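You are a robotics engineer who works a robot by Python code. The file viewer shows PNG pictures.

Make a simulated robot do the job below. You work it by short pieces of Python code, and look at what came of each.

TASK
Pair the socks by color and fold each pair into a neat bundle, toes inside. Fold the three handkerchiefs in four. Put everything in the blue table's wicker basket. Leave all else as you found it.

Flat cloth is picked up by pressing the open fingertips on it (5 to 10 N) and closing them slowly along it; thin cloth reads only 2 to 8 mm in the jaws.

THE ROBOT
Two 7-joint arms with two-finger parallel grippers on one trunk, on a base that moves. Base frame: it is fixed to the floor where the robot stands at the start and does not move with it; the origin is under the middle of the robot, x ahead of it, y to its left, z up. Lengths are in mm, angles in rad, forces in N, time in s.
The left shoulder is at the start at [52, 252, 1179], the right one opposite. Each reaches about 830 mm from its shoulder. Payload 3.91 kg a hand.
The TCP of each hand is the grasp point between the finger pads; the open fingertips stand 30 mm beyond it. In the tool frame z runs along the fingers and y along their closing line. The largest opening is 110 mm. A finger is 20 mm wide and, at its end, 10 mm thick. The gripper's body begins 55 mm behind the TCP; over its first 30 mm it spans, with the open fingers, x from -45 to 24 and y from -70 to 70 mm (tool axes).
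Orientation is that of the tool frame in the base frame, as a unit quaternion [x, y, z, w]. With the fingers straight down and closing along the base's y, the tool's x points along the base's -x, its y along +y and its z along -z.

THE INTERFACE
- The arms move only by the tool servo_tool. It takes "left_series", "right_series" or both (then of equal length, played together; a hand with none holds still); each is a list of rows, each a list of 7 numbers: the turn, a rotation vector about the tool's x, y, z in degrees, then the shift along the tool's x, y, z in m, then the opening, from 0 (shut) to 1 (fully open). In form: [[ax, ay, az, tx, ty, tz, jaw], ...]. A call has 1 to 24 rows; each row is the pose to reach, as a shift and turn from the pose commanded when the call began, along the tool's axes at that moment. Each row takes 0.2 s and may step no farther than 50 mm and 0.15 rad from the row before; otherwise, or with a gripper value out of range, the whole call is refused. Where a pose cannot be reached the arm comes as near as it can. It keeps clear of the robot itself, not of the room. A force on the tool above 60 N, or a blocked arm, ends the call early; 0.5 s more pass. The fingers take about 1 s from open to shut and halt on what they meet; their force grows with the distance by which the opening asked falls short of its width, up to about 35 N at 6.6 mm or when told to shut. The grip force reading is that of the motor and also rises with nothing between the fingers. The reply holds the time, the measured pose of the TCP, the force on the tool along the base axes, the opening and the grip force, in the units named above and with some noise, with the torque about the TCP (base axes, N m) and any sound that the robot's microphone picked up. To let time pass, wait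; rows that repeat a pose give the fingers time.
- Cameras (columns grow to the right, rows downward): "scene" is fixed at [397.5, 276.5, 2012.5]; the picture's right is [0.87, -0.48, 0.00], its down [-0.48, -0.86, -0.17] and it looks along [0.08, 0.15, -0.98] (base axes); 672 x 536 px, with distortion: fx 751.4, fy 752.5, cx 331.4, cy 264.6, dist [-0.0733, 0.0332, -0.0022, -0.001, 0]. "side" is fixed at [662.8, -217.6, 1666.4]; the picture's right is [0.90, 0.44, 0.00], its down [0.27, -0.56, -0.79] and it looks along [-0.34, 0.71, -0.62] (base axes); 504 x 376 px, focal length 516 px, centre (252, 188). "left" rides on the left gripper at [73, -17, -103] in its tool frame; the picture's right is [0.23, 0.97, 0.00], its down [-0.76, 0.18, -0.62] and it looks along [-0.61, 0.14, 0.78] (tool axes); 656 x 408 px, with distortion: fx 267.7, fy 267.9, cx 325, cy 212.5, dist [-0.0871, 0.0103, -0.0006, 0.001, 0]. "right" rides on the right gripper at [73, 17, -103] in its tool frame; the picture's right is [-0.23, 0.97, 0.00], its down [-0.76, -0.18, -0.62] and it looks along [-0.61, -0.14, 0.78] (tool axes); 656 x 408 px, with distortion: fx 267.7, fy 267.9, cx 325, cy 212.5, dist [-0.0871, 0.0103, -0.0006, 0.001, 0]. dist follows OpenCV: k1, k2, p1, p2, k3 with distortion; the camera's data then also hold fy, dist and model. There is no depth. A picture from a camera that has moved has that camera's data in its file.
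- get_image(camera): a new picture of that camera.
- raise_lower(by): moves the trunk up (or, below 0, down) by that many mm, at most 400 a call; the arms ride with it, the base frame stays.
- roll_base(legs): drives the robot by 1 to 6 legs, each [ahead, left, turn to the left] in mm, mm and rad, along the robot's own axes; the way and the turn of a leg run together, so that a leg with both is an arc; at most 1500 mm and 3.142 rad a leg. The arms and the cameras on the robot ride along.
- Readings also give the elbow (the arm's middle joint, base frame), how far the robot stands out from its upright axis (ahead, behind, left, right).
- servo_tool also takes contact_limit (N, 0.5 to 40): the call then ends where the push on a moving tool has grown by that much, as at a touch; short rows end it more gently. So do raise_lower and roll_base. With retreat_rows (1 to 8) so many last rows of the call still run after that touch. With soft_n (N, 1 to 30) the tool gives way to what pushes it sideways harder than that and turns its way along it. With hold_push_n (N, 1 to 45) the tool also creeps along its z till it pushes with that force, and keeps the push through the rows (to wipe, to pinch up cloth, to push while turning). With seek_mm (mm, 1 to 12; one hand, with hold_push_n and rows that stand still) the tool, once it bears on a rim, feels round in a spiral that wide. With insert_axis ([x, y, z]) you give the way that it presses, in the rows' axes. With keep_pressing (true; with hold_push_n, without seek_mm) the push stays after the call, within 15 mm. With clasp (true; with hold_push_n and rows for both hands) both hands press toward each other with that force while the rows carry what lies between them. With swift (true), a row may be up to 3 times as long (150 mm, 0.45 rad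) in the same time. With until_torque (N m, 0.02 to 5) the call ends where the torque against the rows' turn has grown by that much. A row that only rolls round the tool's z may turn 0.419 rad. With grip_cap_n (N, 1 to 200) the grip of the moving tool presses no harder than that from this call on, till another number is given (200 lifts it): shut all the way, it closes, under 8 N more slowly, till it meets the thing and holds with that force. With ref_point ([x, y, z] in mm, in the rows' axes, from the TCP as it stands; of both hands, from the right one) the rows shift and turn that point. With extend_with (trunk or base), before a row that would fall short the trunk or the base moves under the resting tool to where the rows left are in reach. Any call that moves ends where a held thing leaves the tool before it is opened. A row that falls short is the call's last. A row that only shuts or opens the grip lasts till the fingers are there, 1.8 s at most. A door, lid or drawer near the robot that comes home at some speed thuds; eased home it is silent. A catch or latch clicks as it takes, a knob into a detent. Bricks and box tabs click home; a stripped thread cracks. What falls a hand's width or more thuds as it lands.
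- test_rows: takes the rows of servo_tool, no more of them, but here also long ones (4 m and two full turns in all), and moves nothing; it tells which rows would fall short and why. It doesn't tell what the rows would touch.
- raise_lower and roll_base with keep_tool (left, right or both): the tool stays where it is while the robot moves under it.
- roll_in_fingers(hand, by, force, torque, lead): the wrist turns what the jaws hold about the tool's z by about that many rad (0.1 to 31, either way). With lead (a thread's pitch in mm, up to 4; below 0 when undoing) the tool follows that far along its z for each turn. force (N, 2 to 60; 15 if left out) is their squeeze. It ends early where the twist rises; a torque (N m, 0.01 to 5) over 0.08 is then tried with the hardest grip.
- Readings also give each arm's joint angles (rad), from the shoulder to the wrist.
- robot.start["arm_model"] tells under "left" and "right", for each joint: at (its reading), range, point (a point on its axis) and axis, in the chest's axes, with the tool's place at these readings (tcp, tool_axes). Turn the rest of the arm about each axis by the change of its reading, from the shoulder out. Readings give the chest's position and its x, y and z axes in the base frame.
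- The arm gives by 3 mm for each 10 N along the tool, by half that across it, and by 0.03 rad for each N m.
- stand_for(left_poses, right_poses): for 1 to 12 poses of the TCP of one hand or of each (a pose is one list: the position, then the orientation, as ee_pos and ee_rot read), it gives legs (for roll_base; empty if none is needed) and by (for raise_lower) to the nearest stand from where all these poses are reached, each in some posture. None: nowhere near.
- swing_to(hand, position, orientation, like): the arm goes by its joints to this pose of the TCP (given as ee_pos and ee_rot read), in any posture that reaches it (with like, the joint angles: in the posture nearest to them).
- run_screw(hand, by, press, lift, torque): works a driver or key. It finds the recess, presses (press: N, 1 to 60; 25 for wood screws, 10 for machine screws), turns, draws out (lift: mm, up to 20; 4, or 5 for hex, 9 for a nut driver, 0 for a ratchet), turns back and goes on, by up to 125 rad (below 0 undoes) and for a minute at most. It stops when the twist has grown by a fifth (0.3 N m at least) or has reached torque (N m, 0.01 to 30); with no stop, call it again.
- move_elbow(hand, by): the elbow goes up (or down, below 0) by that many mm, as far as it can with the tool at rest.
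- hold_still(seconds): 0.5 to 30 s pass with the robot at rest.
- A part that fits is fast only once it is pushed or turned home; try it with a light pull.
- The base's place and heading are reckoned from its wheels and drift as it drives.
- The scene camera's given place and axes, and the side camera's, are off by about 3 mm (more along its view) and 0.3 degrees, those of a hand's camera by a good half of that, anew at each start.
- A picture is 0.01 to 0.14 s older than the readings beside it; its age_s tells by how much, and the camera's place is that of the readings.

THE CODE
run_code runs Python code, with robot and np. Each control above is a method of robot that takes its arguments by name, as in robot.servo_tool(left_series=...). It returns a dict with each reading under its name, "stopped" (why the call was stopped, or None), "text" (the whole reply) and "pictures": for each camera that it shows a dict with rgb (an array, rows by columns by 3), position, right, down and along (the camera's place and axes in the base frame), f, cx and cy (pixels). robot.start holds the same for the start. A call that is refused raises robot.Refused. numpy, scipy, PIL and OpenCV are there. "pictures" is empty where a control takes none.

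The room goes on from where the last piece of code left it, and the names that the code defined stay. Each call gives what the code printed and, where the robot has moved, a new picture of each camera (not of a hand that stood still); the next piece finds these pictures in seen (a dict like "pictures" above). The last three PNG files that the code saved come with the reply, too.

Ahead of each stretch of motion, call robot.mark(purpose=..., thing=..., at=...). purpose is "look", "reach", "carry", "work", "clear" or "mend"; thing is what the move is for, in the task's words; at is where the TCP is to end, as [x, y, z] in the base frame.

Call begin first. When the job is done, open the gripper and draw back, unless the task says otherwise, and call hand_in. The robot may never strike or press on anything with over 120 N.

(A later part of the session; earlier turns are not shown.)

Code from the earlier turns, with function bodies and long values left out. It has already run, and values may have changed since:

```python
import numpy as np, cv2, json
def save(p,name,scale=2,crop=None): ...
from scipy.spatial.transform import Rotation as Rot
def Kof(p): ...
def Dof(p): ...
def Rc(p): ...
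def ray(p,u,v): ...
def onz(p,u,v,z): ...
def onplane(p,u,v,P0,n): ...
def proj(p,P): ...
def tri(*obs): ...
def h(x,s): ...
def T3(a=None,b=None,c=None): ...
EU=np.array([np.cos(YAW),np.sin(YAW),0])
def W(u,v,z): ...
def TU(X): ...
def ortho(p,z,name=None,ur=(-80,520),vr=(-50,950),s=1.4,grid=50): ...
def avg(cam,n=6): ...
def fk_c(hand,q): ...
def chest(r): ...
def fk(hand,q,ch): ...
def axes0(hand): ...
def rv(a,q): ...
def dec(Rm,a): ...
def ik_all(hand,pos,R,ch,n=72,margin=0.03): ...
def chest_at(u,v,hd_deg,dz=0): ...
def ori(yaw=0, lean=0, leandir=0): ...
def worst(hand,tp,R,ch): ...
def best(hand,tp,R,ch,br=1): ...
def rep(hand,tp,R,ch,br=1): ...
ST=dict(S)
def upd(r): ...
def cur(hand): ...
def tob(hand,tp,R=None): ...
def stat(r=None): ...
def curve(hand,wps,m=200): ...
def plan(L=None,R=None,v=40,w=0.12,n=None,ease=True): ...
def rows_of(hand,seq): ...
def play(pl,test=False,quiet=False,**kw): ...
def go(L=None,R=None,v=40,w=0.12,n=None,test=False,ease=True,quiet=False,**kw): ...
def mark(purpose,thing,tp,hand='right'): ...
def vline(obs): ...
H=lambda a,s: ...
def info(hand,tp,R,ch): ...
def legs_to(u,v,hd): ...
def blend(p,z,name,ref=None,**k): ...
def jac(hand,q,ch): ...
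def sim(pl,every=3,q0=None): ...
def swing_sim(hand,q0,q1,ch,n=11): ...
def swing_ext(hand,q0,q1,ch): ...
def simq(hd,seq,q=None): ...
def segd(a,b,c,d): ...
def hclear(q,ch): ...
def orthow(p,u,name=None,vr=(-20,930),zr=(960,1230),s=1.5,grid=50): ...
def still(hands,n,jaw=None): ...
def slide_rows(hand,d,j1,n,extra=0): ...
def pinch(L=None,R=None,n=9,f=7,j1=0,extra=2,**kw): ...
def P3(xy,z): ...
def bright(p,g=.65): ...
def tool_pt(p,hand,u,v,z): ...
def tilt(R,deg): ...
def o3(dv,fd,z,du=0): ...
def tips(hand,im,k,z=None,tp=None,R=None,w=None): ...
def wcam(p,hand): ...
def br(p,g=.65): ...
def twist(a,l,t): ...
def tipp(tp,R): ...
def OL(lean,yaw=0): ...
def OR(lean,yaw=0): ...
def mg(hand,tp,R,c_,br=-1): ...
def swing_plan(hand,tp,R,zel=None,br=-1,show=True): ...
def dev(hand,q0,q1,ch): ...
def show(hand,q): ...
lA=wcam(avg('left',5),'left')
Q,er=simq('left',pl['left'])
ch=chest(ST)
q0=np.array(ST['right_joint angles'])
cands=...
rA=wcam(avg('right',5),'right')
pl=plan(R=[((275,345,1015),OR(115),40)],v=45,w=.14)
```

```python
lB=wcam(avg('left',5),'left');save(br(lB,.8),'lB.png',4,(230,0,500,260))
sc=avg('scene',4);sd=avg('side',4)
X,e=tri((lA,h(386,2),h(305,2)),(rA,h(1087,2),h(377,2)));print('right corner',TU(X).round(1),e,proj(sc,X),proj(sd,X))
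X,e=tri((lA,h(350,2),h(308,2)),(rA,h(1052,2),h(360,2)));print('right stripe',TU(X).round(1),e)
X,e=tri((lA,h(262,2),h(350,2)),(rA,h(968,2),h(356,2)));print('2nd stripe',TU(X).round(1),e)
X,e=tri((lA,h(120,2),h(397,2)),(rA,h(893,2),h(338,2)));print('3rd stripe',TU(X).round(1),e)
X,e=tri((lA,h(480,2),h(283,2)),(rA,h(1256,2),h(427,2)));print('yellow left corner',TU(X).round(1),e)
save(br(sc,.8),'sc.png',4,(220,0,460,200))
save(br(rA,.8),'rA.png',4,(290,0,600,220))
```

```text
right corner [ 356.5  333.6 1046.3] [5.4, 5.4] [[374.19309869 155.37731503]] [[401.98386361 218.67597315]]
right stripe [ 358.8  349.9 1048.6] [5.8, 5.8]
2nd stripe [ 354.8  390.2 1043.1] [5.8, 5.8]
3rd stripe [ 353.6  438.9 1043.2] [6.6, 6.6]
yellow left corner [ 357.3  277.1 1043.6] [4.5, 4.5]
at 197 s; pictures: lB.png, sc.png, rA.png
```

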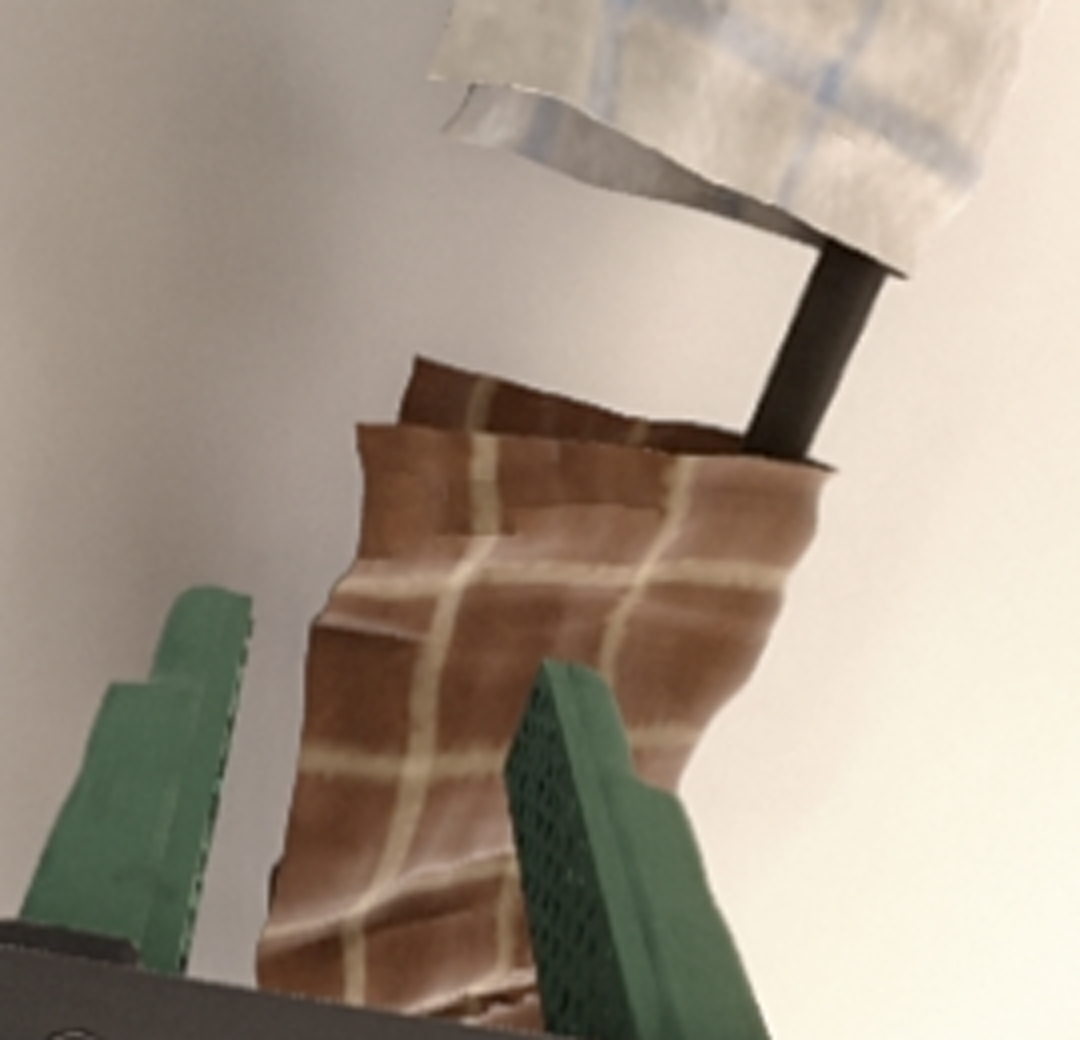

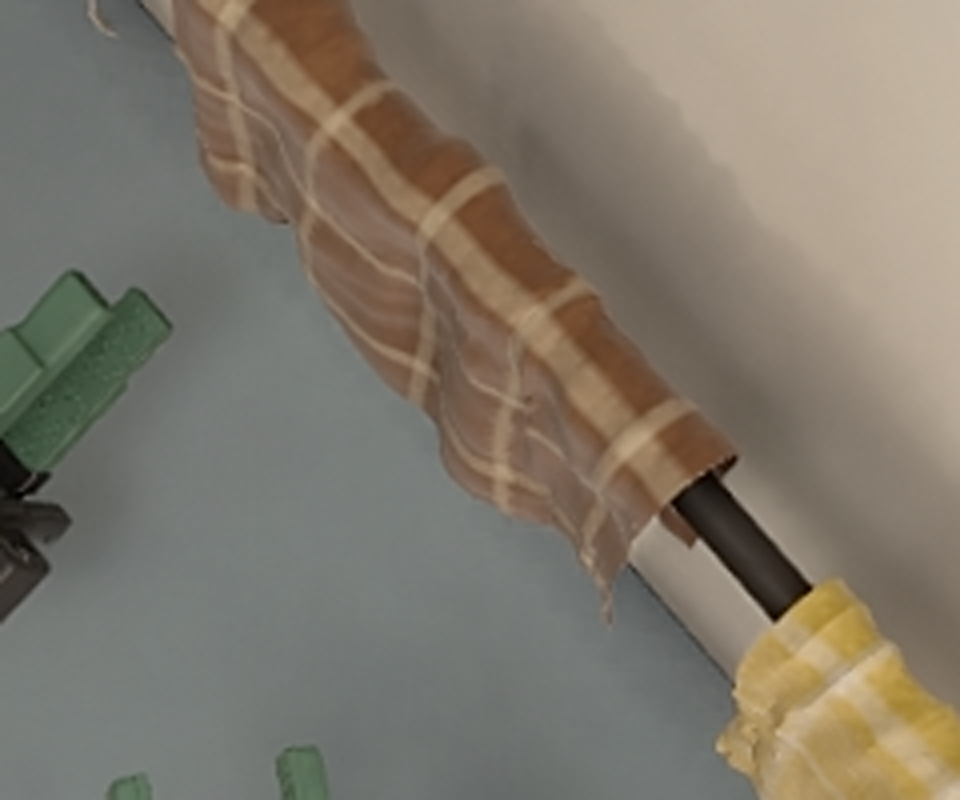

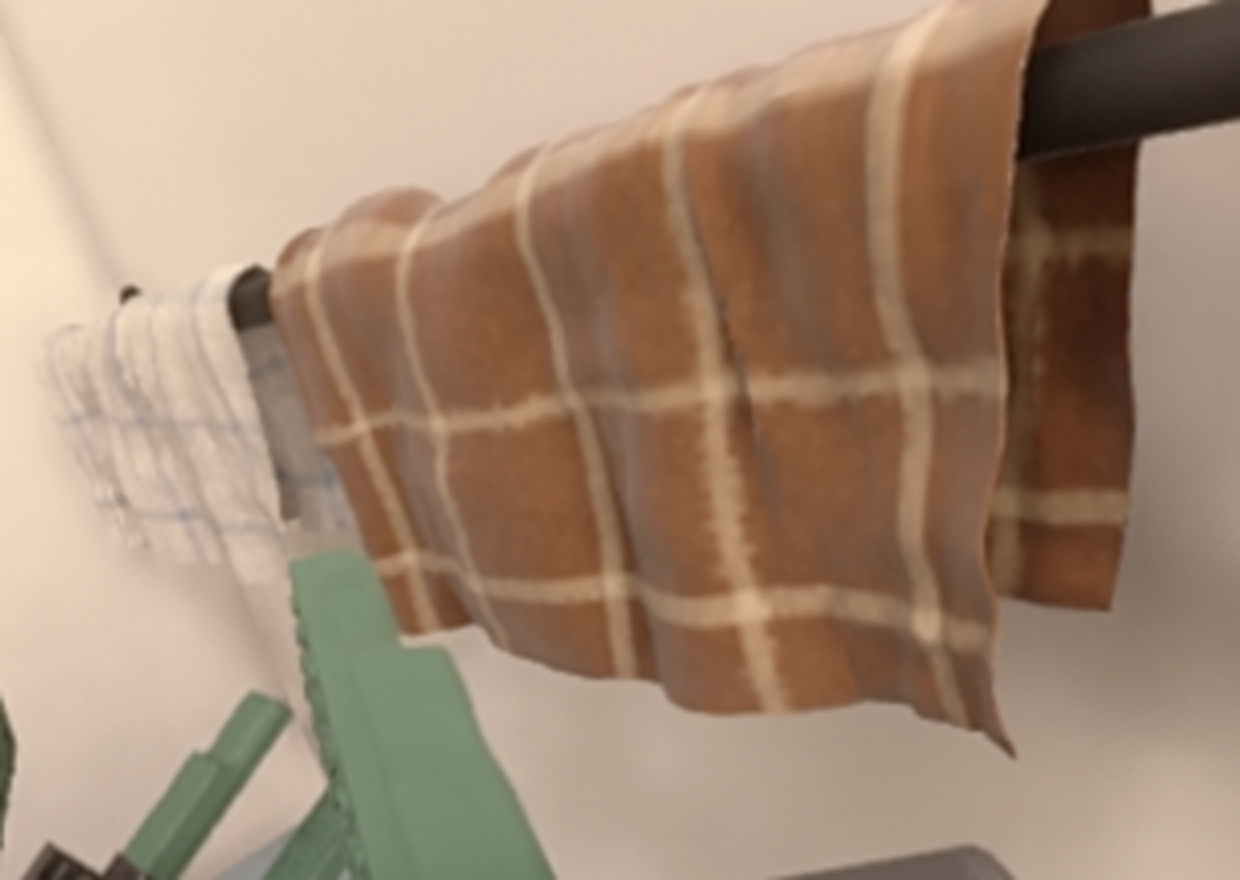

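```python
mark('reach','brown handkerchief',(280,346,1023),'right')
r=go(R=[((280,346,1023),OR(117),56)],v=45,w=.14)
rB=wcam(avg('right',5),'right');save(br(rB,.8),'rB.png',4,(160,0,430,260))
```

```text
t 199.9 stopped None
  left [ 275.1  542.7 1013.6] F [-0.3, -0.2, -0.8] w 40.1 g 0.0 el [-133.  729. 1003.] q [ 1.34  0.46 -1.34  1.35 -1.24 -0.96  0.61]
  right [ 280.7  345.4 1022.7] F [-0.5, 0.4, -0.5] w 57.1 g 0.1 el [-42.  88. 983.] q [ 1.3   0.15 -1.28  1.2  -1.22 -1.21  0.31]
  # right joints allow a turn about the tool's z of: [2.618, -3.84]
at 200 s; pictures: scene, right, side, rB.png
```

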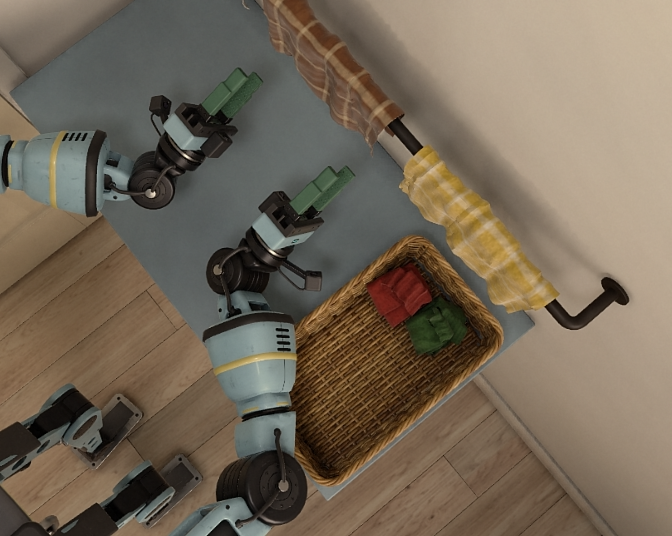

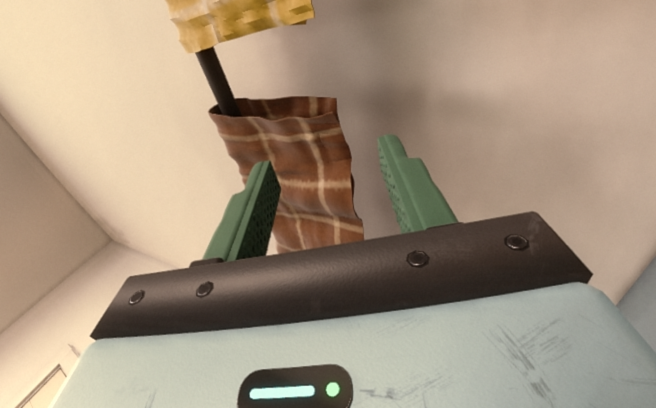

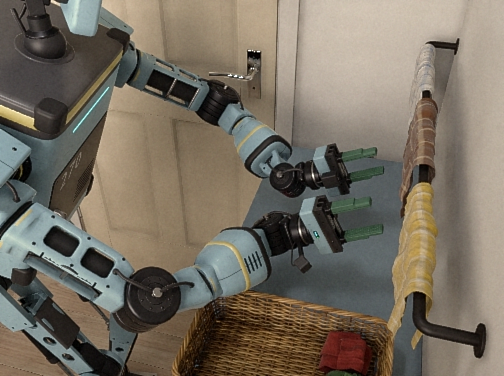

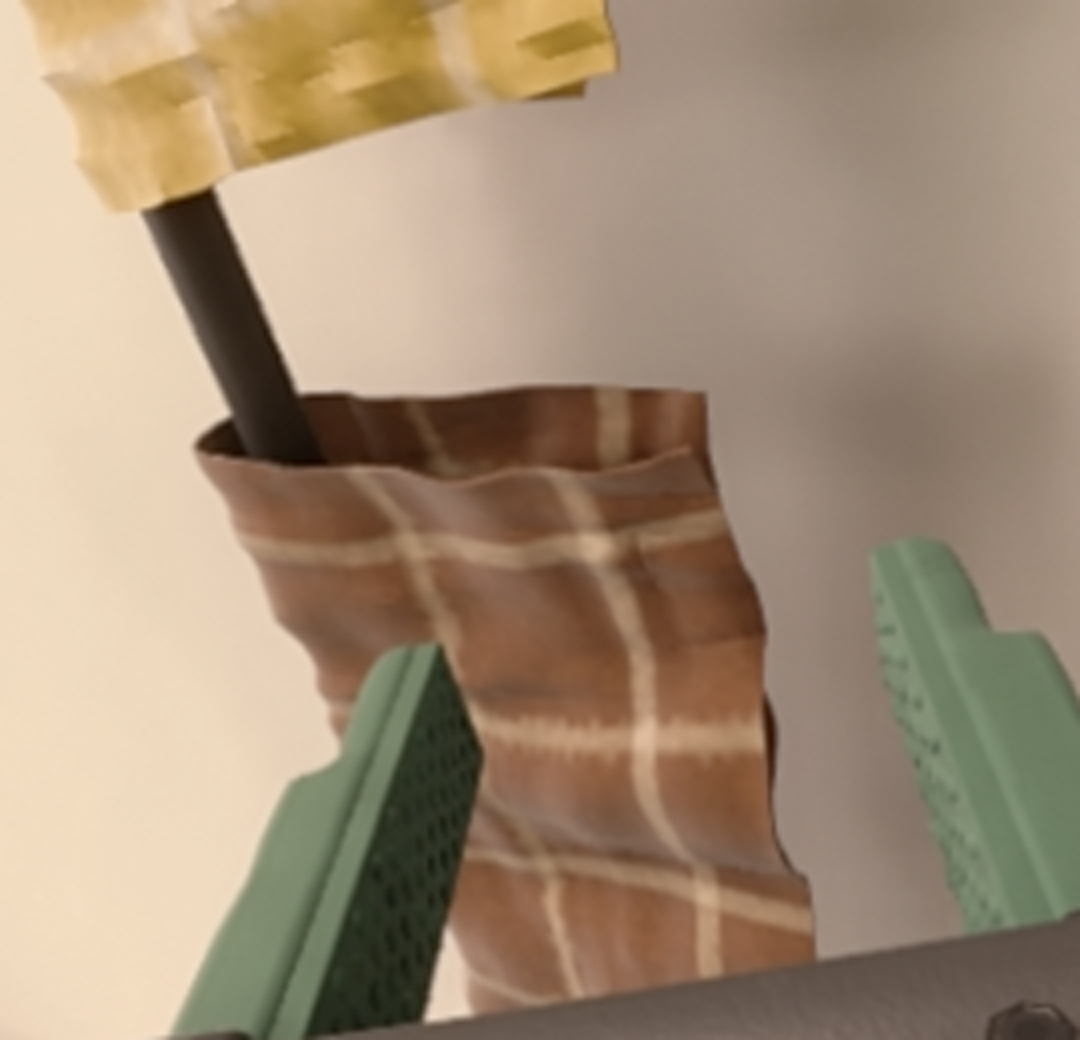

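```python
def o(p,x,y,s=1,x0=0,y0=0): return (p,h(x,s)+x0,h(y,s)+y0)
def T(nm,*obs):
    X,e=tri(*obs);print(nm,TU(X).round(1),e);return TU(X)
T('R corner',o(rA,1015,757,4,290),o(rB,687,446,4,160))
T('R stripe bottom',o(rA,958,722,4,290),o(rB,722,520,4,160))
T('R stripe cross',o(rA,927,628,4,290),o(rB,596,546,4,160))
T('R 2nd stripe bottom',o(rA,772,712,4,290),o(rB,762,735,4,160))
T('R back corner',o(rA,1110,609,4,290),o(rB,706,392,4,160))
T('R yellow corner',o(rA,1256,427,2),o(rB,618,70,4,160))
T('R corner scene',o(sc,610,624,4,220),o(rB,687,446,4,160))
T('R corner scene/lA',o(sc,610,624,4,220),o(lA,386,305,2))
T('L stripe bottom (lB,scene)',o(sc,247,210,4,220),o(lB,336,590,4,230))
T('L stripe cross (lB,scene)',o(sc,243,168,4,220),o(lB,462,575,4,230))
T('L stripe cross (lB,rA)',o(rA,412,563,4,290),o(lB,462,575,4,230))
T('L 3rd stripe cross (lB,lA)',o(lA,85,322,2),o(lB,358,918,4,230))
T('L 3rd stripe cross (lB,sc)',o(sc,424,372,4,220),o(lB,358,918,4,230))
for u in (345,350,355,360,365): print(u,'L corner',TU(onplane(*o(lB,358,424,4,230),W(u,0,0),EU)).round(1),'stripe',TU(onplane(*o(lB,336,590,4,230),W(u,0,0),EU)).round(1))
```

```text
R corner [ 356.2  331.3 1052.9] [0.7, 0.7]
R stripe bottom [ 363.1  347.7 1053. ] [0.6, 0.6]
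R stripe cross [ 357.8  349.7 1078.1] [0.3, 0.3]
R 2nd stripe bottom [ 355.7  389.8 1049.7] [0.4, 0.4]
R back corner [ 392.5  333.4 1067. ] [0.6, 0.6]
R yellow corner [ 355.7  275.7 1050.4] [0.7, 0.7]
R corner scene [ 353.6  331.9 1051.9] [2.2, 2.2]
R corner scene/lA [ 353.8  334.6 1042.9] [1.7, 1.7]
L stripe bottom (lB,scene) [ 353.4  530.4 1042.8] [0.1, 0.1]
L stripe cross (lB,scene) [ 355.1  532.4 1070.4] [0.7, 0.7]
L stripe cross (lB,rA) [ 358.5  531.7 1074.2] [1.1, 1.1]
L 3rd stripe cross (lB,lA) [ 351.6  440.7 1067.2] [2.3, 2.3]
L 3rd stripe cross (lB,sc) [ 356.5  436.7 1071.4] [1.0, 1.0]
345 L corner [ 345.   564.2 1035.3] stripe [ 345.   534.7 1038.2]
350 L corner [ 350.   562.5 1037.9] stripe [ 350.   532.  1040.9]
355 L corner [ 355.   560.9 1040.6] stripe [ 355.   529.4 1043.7]
360 L corner [ 360.   559.2 1043.2] stripe [ 360.   526.8 1046.4]
365 L corner [ 365.   557.5 1045.9] stripe [ 365.   524.2 1049.2]
at 200 s; pictures: none, as the robot has not moved
```

```python
FL=np.array([357,546,1043.]);FR=np.array([360.5,345,1053.])
pL=FL+[-15,0,14];pR=FR+[-15,0,14]
ax=np.array([.866,0,.5])
pl=plan(L=[(pL-42*ax-[0,0,4],OL(119),56),(pL,OL(120),56)],R=[(pR-42*ax-[0,0,4],OR(119),56),(pR,OR(120),56)],v=20)
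play(pl,test=True)
mark('reach','brown handkerchief',pR,'right')
r=play(pl)
l1=wcam(avg('left',4),'left');r1=wcam(avg('right',4),'right')
save(np.hstack([bright(l1,.8)[0:280,180:480],bright(r1,.8)[0:280,176:476]]),'g.png',2.5)
```

```text
5 rows: every row is in reach
t 201.4 stopped None
  left [ 342.   546.  1057.9] F [-0.1, -0.6, -0.8] w 55.0 g 0.1 el [ -91.  682. 1033.] q [ 1.48  0.29 -1.34  0.99 -1.37 -0.89  0.84]
  right [ 345.6  346.1 1067.8] F [-0.6, 0.3, -0.6] w 57.1 g 0.1 el [ -20.  123. 1024.] q [ 1.45  0.06 -1.26  0.9  -1.25 -1.08  0.48]
  # left joints allow a turn about the tool's z of: [4.014, -2.094]
  # right joints allow a turn about the tool's z of: [2.443, -3.665]
at 202 s; pictures: scene, right, left, side, g.png
```

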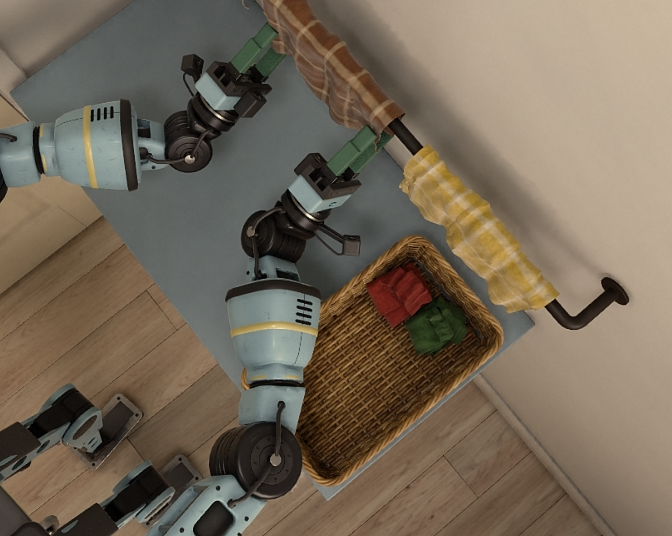

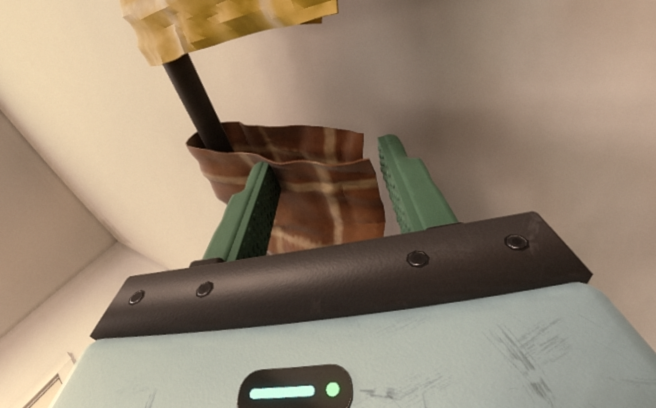

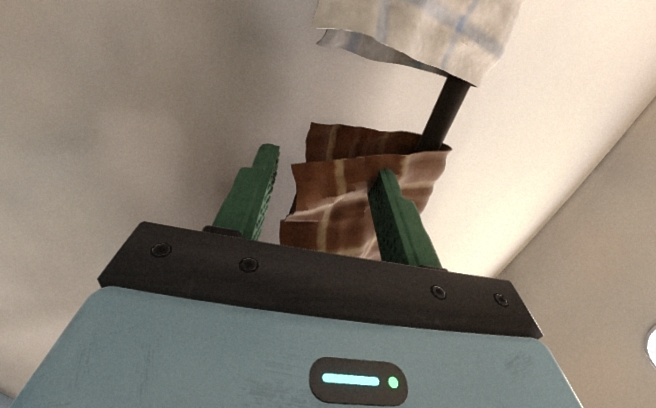

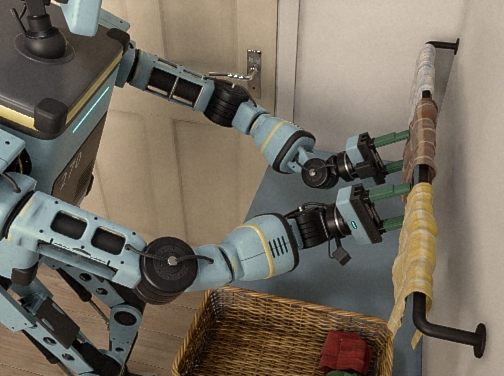

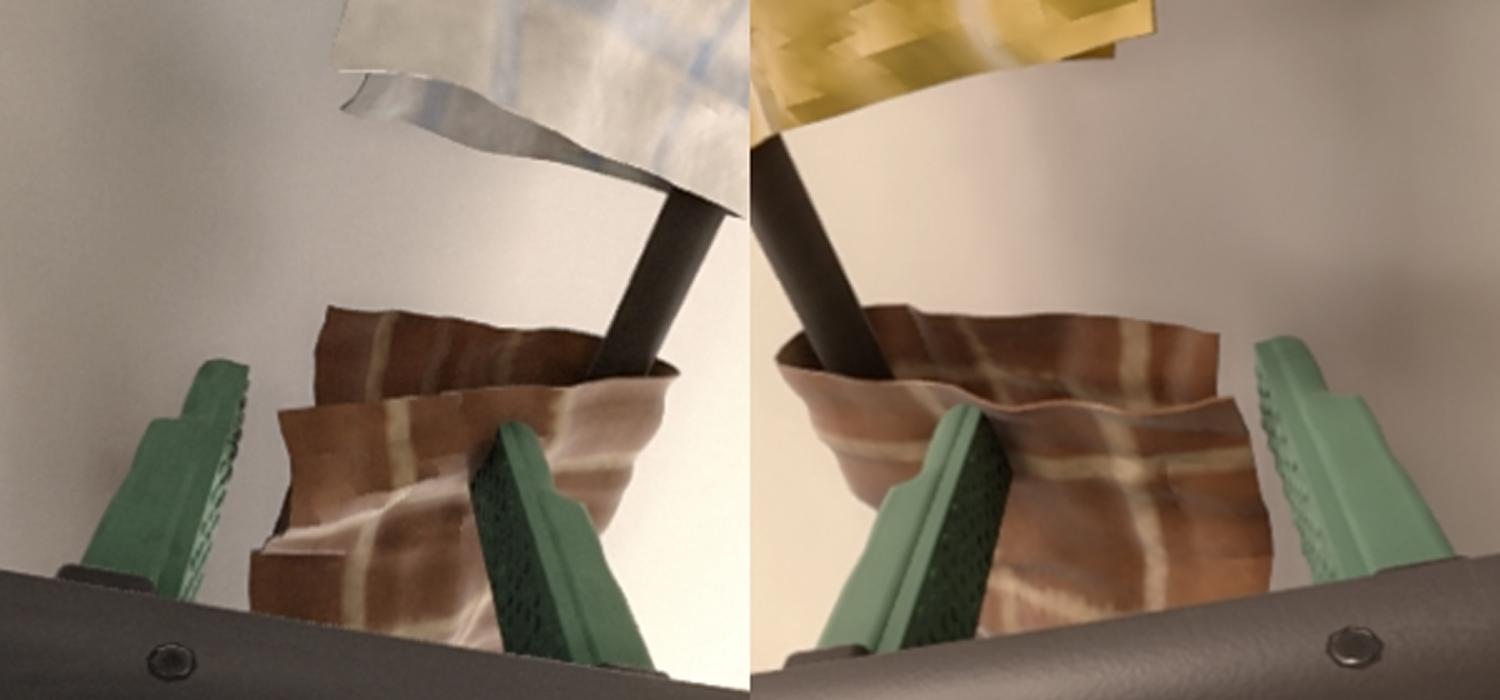

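```python
T('L corner',o(lB,358,424,4,230),o(l1,278,411,2.5,180))
T('L stripe bottom',o(lB,336,590,4,230),o(l1,280,540,2.5,180))
T('L side stripe',o(lB,484,433,4,230),o(l1,396,400,2.5,180))
T('L back corner',o(lB,416,356,4,230),o(l1,329,306,2.5,180))
T('white front corner',o(lB,430,78,4,230),o(l1,334,70,2.5,180))
T('white back corner',o(lB,446,130,4,230),o(l1,341,109,2.5,180))
T('R corner',o(rA,1015,757,4,290),o(rB,687,446,4,160),o(r1,1232-750,398,2.5,176))
T('R stripe',o(rA,958,722,4,290),o(rB,722,520,4,160),o(r1,1252-750,460,2.5,176))
for hd in('left','right'):
    p,R=cur(hd);print(hd,[TU(W(*p)+R@[0,s*28,30]).round() for s in(1,-1)])
```

```text
L corner [ 351.9  561.9 1039.8] [0.8, 0.8]
L stripe bottom [ 353.3  530.1 1044.8] [1.9, 1.9]
L side stripe [ 350.3  563.1 1063.4] [0.5, 0.5]
L back corner [ 390.7  564.1 1069.7] [0.6, 0.6]
white front corner [ 350.5  612.9 1038.1] [1.0, 1.0]
white back corner [ 384.6  605.  1060.4] [0.1, 0.1]
R corner [ 358.4  331.7 1051.3] [1.6, 2.4, 2.9]
R stripe [ 364.9  348.4 1051.7] [1.1, 2.0, 2.3]
left [array([ 354.,  546., 1097.]), array([ 382.,  546., 1049.])]
right [array([ 386.,  346., 1059.]), array([ 358.,  346., 1107.])]
at 202 s; pictures: none, as the robot has not moved
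```

```python
r=pinch(L=(-14,0,-1),R=(-10,0,0),n=6,f=0,extra=2)
l2=wcam(avg('left',4),'left');r2=wcam(avg('right',4),'right')
save(np.hstack([bright(l2,.8)[0:280,180:480],bright(r2,.8)[0:280,176:476]]),'g.png',2.5)
```

```text
t 203.4 stopped None
  left [ 327.9  545.9 1056.2] F [-0.2, -0.5, -1.0] w 1.9 g 6.0 el [ -99.  694. 1027.] q [ 1.45  0.34 -1.33  1.08 -1.35 -0.9   0.78]
  right [ 336.1  346.1 1067.5] F [-0.6, 0.8, 0.4] w 2.4 g 12.3 el [ -19.  114. 1022.] q [ 1.44  0.09 -1.28  0.96 -1.22 -1.11  0.44]
  # left joints allow a turn about the tool's z of: [3.84, -2.094]
  # right joints allow a turn about the tool's z of: [2.618, -3.84]
at 204 s; pictures: scene, right, left, side, g.png
```

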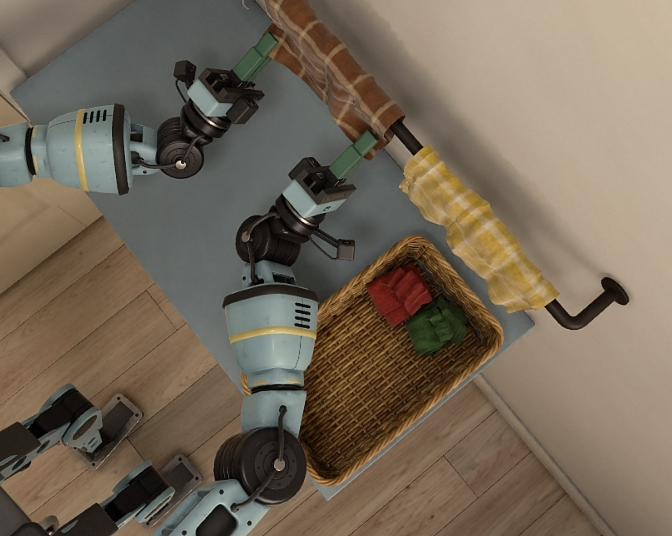

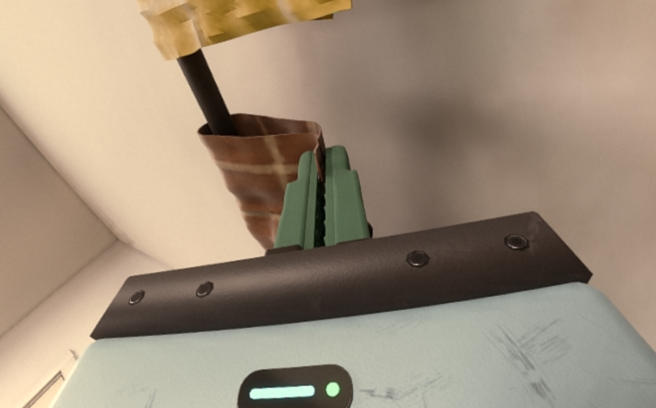

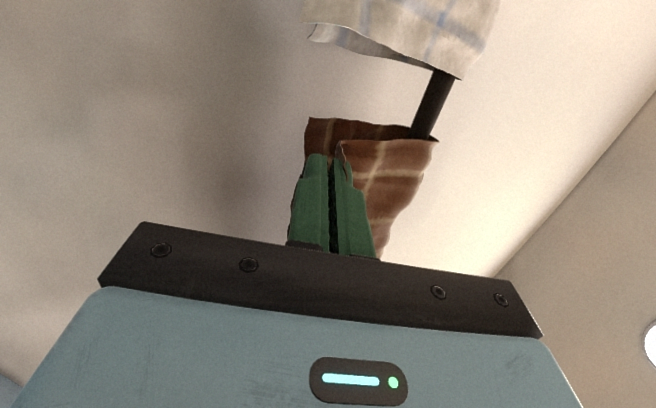

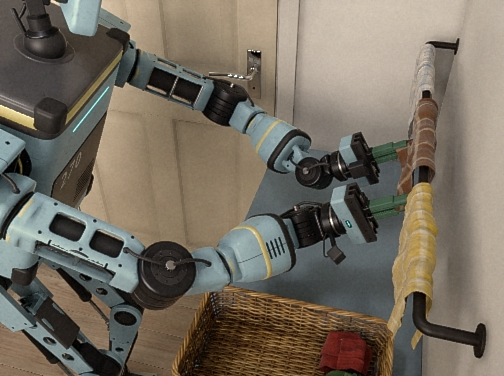

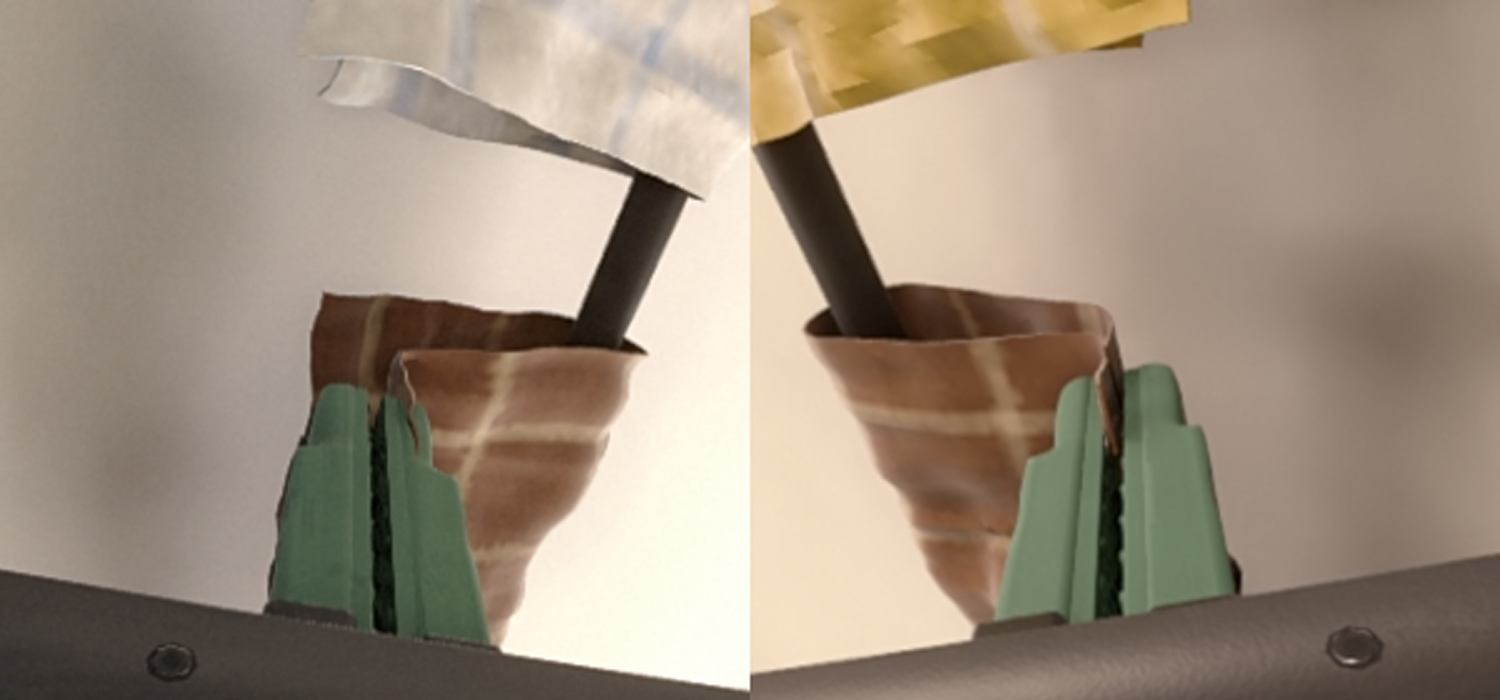

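```python
save(np.hstack([bright(l2,.6)[120:220,290:380],bright(r2,.6)[120:220,276:366]]),'g.png',8)
def two(wps,jaw=0,dzr=0):
    # wps: (u_tip, vc, z_tip, half spread, lean)
    L=[(tipp((u,vc+s,z),OL(le)),OL(le),jaw) for u,vc,z,s,le in wps];R=[(tipp((u,vc-s,z+dzr),OR(le)),OR(le),jaw) for u,vc,z,s,le in wps]
    return dict(L=L,R=R)
wp=[(280,440,1115,102,95),(150,425,1115,105,62),(40,405,1070,108,35),(-25,395,1050,108,20),(-22,395,985,108,20),(60,395,935,108,25),(220,395,900,108,40),(150,395,905,108,40),(50,395,815,108,42)]
pl=plan(**two(wp),v=35)
sim(pl,3)
Q,er=simq('left',pl['left']);print([round(hclear(q,chest(ST))) for q in Q])
play(pl,test=True)
```

```text
left 0 [ 317.  546. 1067.] err 0.0 el [-109.  714. 1026.] wr [146. 546. 984.] [ 1.43  0.4  -1.27  1.24 -1.21 -0.85  0.6 ]
left 3 [ 253.  542. 1112.] err 0.0 el [-135.  775. 1053.] wr [  63.  542. 1093.] [ 1.47  0.61 -1.19  1.79 -0.38 -0.95 -0.13]
left 6 [ 175.  536. 1126.] err 0.0 el [-141.  802. 1093.] wr [  -8.  536. 1174.] [ 1.59  0.7  -1.16  2.11  0.2  -1.31 -0.38]
left 9 [  97.  526. 1125.] err 0.0 el [-135.  807. 1131.] wr [ -59.  526. 1234.] [ 1.73  0.72 -1.12  2.28  0.69 -1.64 -0.37]
left 12 [  20.  513. 1094.] err 0.0 el [-130.  807. 1168.] wr [ -87.  513. 1251.] [ 1.88  0.72 -1.22  2.35  1.13 -1.75 -0.18]
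left 15 [ -35.  503. 1051.] err 0.0 el [-131.  808. 1191.] wr [ -99.  503. 1229.] [ 1.98  0.72 -1.4   2.4   1.37 -1.67 -0.04]
left 18 [ 22. 503. 972.] err 0.0 el [-127.  803. 1158.] wr [ -54.  503. 1146.] [ 1.88  0.71 -1.61  2.25  1.06 -1.49 -0.12]
left 21 [142. 503. 936.] err 0.0 el [-106.  773. 1131.] wr [  40.  503. 1096.] [ 1.8   0.59 -1.63  1.87  0.86 -1.28 -0.29]
left 24 [185. 503. 924.] err 0.0 el [-102.  761. 1109.] wr [  63.  503. 1070.] [ 1.73  0.55 -1.59  1.75  0.68 -1.19 -0.31]
left 27 [ 82. 503. 908.] err 0.0 el [-137.  795. 1086.] wr [ -42.  503. 1052.] [ 1.62  0.68 -1.62  2.13  0.5  -1.37 -0.12]
left 30 [ 30. 503. 837.] err 0.0 el [-168.  798. 1035.] wr [-97. 503. 979.] [ 1.41  0.71 -1.68  2.18  0.22 -1.37 -0.03]
right 0 [ 324.  345. 1076.] err 0.0 el [ -21.   97. 1015.] wr [158. 347. 992.] [ 1.41  0.13 -1.23  1.13 -1.12 -1.1   0.28]
right 3 [ 253.  338. 1112.] err 0.0 el [-32.  64. 998.] wr [  69.  340. 1093.] [ 1.33  0.22 -1.04  1.69 -0.61 -1.29 -0.36]
right 6 [ 175.  328. 1126.] err 0.0 el [-35.  83. 992.] wr [  -4.  330. 1174.] [ 1.3   0.15 -0.9   1.99 -0.29 -1.72 -0.67]
right 9 [  97.  314. 1125.] err 33.7 el [-46. 136. 985.] wr [ -56.  316. 1236.] [ 1.27 -0.02 -0.74  2.16 -0.16 -2.01 -0.85]
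right 12 [  20.  297. 1094.] err 78.9 el [-151.  241.  936.] wr [ -71.  286. 1230.] [ 0.93 -0.4  -0.47  2.28 -0.9  -2.01 -1.67]
right 15 [ -35.  287. 1051.] err 132.1 el [-192.  236.  911.] wr [ -80.  278. 1195.] [ 0.77 -0.4  -0.48  2.34 -1.31 -2.01 -2.02]
right 18 [ 22. 287. 972.] err 36.9 el [-231.  229.  893.] wr [ -45.  280. 1134.] [ 0.63 -0.4  -0.39  2.23 -0.69 -2.01 -1.52]
right 21 [142. 287. 936.] err 0.0 el [-171.  191.  898.] wr [  45.  289. 1096.] [ 0.8  -0.26 -0.31  1.89 -0.37 -1.83 -1.28]
right 24 [185. 287. 924.] err 0.0 el [-146.  148.  898.] wr [  68.  289. 1070.] [ 0.86 -0.11 -0.4   1.79 -0.26 -1.65 -1.12]
right 27 [ 82. 287. 908.] err 0.0 el [-214.  121.  863.] wr [ -37.  289. 1052.] [ 0.63 -0.04 -0.57  2.11 -0.36 -1.75 -1.03]
right 30 [ 30. 287. 837.] err 0.0 el [-283.   86.  846.] wr [-92. 289. 978.] [ 0.41  0.04 -0.67  2.12 -0.46 -1.56 -0.89]
[142, 117, 98, 86, 82, 83, 89, 98, 109, 119, 128, 137, 149, 163, 175, 167, 153, 144, 139, 136, 133, 134, 136, 135, 127, 113, 102, 88, 72, 62, 59]
31 rows: every row is in reach
at 204 s; pictures: scene, side, g.png
```

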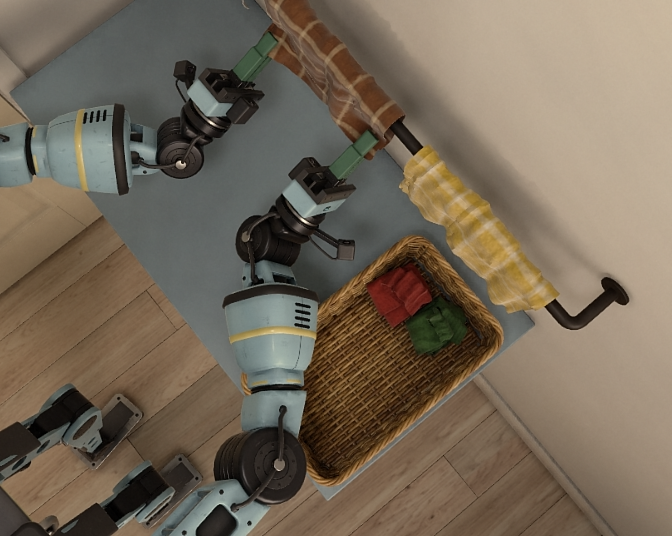

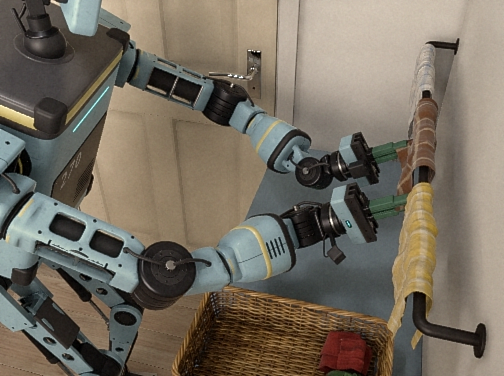

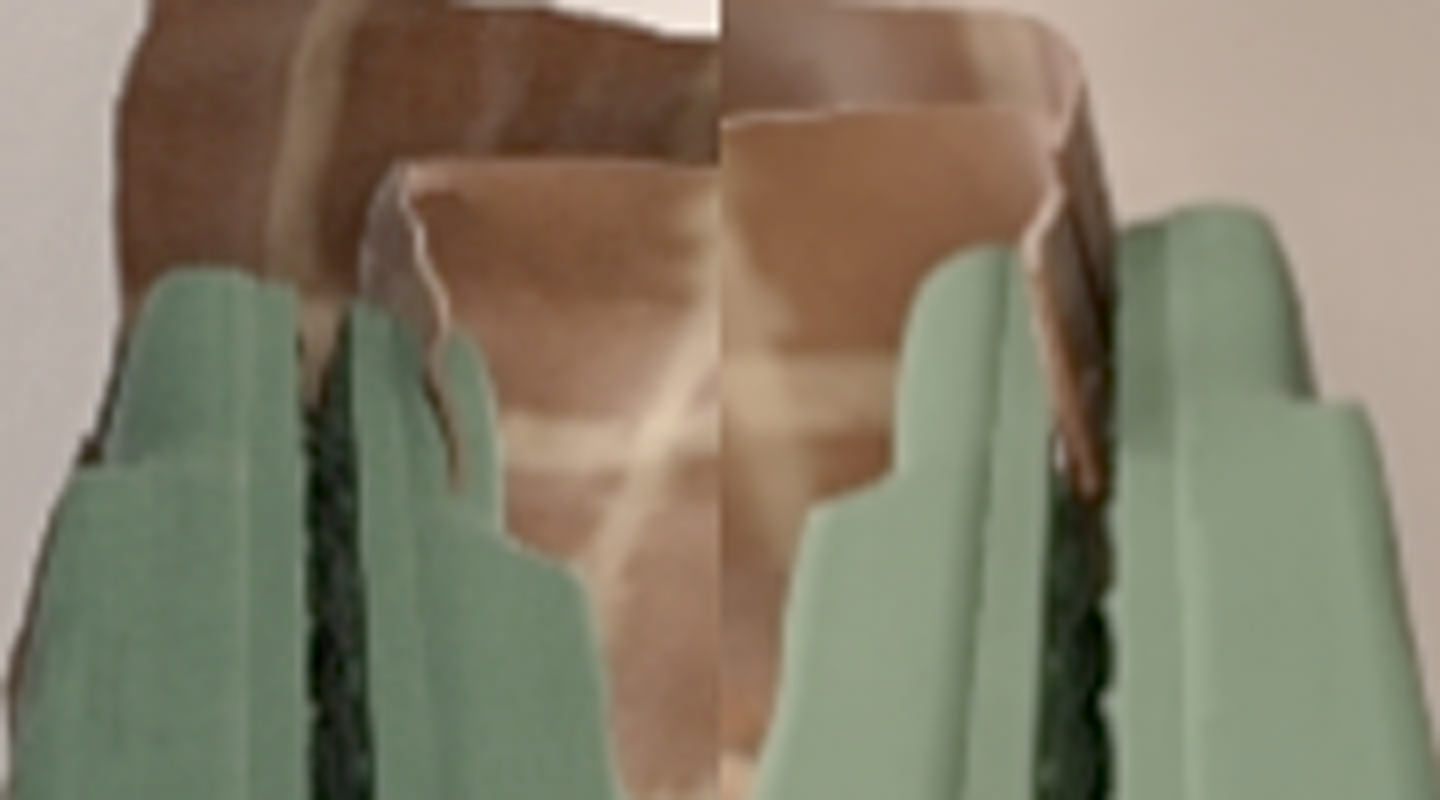

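```python
wp=[(300,441,1130,101,92),(170,425,1140,103,60),(50,405,1085,105,35),(-25,395,1050,106,20)]
pl=plan(**two(wp,dzr=4),v=35)
Q,er=simq('left',pl['left']);print([round(hclear(q,chest(ST))) for q in Q])
play(pl,test=True)
mark('carry','brown handkerchief',pl['right'][-1][0],'right')
r=play(pl)
```

```text
[146, 125, 109, 101, 100, 104, 112, 121, 132, 143, 151, 158, 165, 174, 182, 189]
16 rows: every row is in reach
t 209.0 stopped None
  left [ -35.8  500.9 1076.3] F [0.4, -0.8, -0.1] w 1.9 g 6.9 el [-126.  802. 1192.] q [ 1.97  0.7  -1.3   2.39  1.43 -1.75 -0.05]
  right [ -36.4  289.6 1081.2] F [-0.9, 0.9, -0.2] w 2.4 g 12.2 el [ -11.   -2. 1303.] q [ 2.37  0.44 -1.65  2.31  1.59 -1.53  0.41]
  # left joints allow a turn about the tool's z of: [2.967, -2.967]
  # right joints allow a turn about the tool's z of: [2.618, -3.316]
at 209 s; pictures: scene, right, left, side
```

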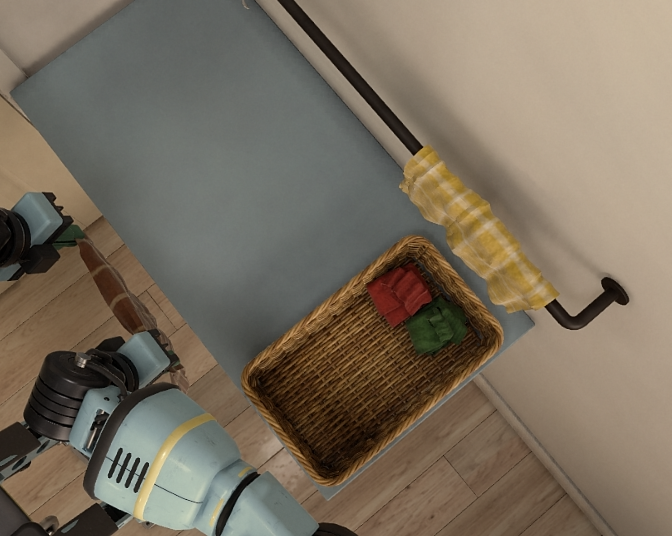

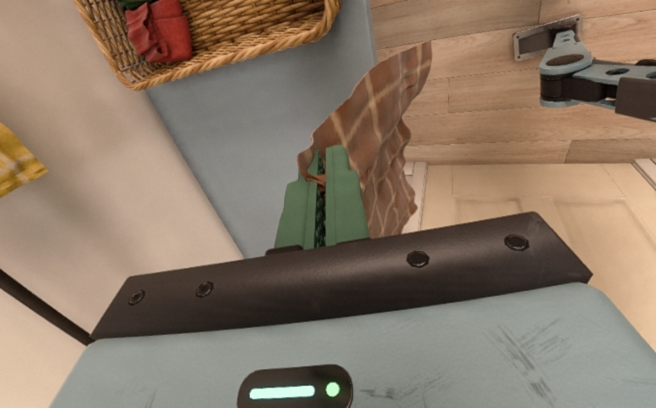

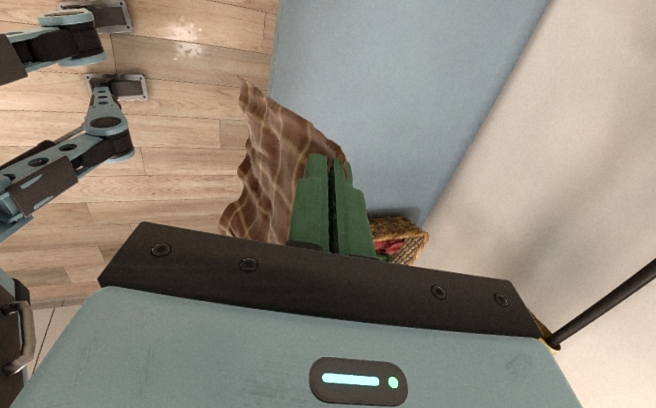

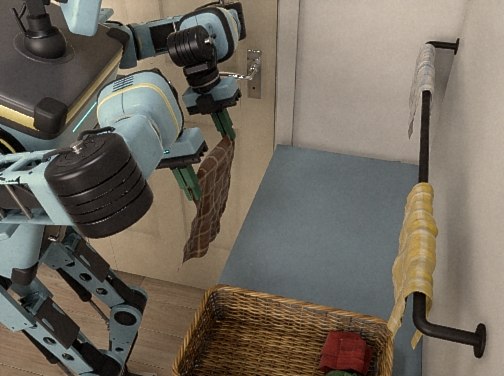

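```python
sd=avg('side',3);l3=wcam(avg('left',3),'left');r3=wcam(avg('right',3),'right');sc=avg('scene',3)
save(br(sd,.75),'sd.png',5,(150,100,290,290))
save(np.hstack([bright(l3,.8)[20:280,180:440],bright(r3,.8)[20:280,230:490]]),'g.png',3)
save(br(sc,.75),'sc.png',4,(20,180,260,420))
```

```text
at 212 s; pictures: sd.png, g.png, sc.png
```

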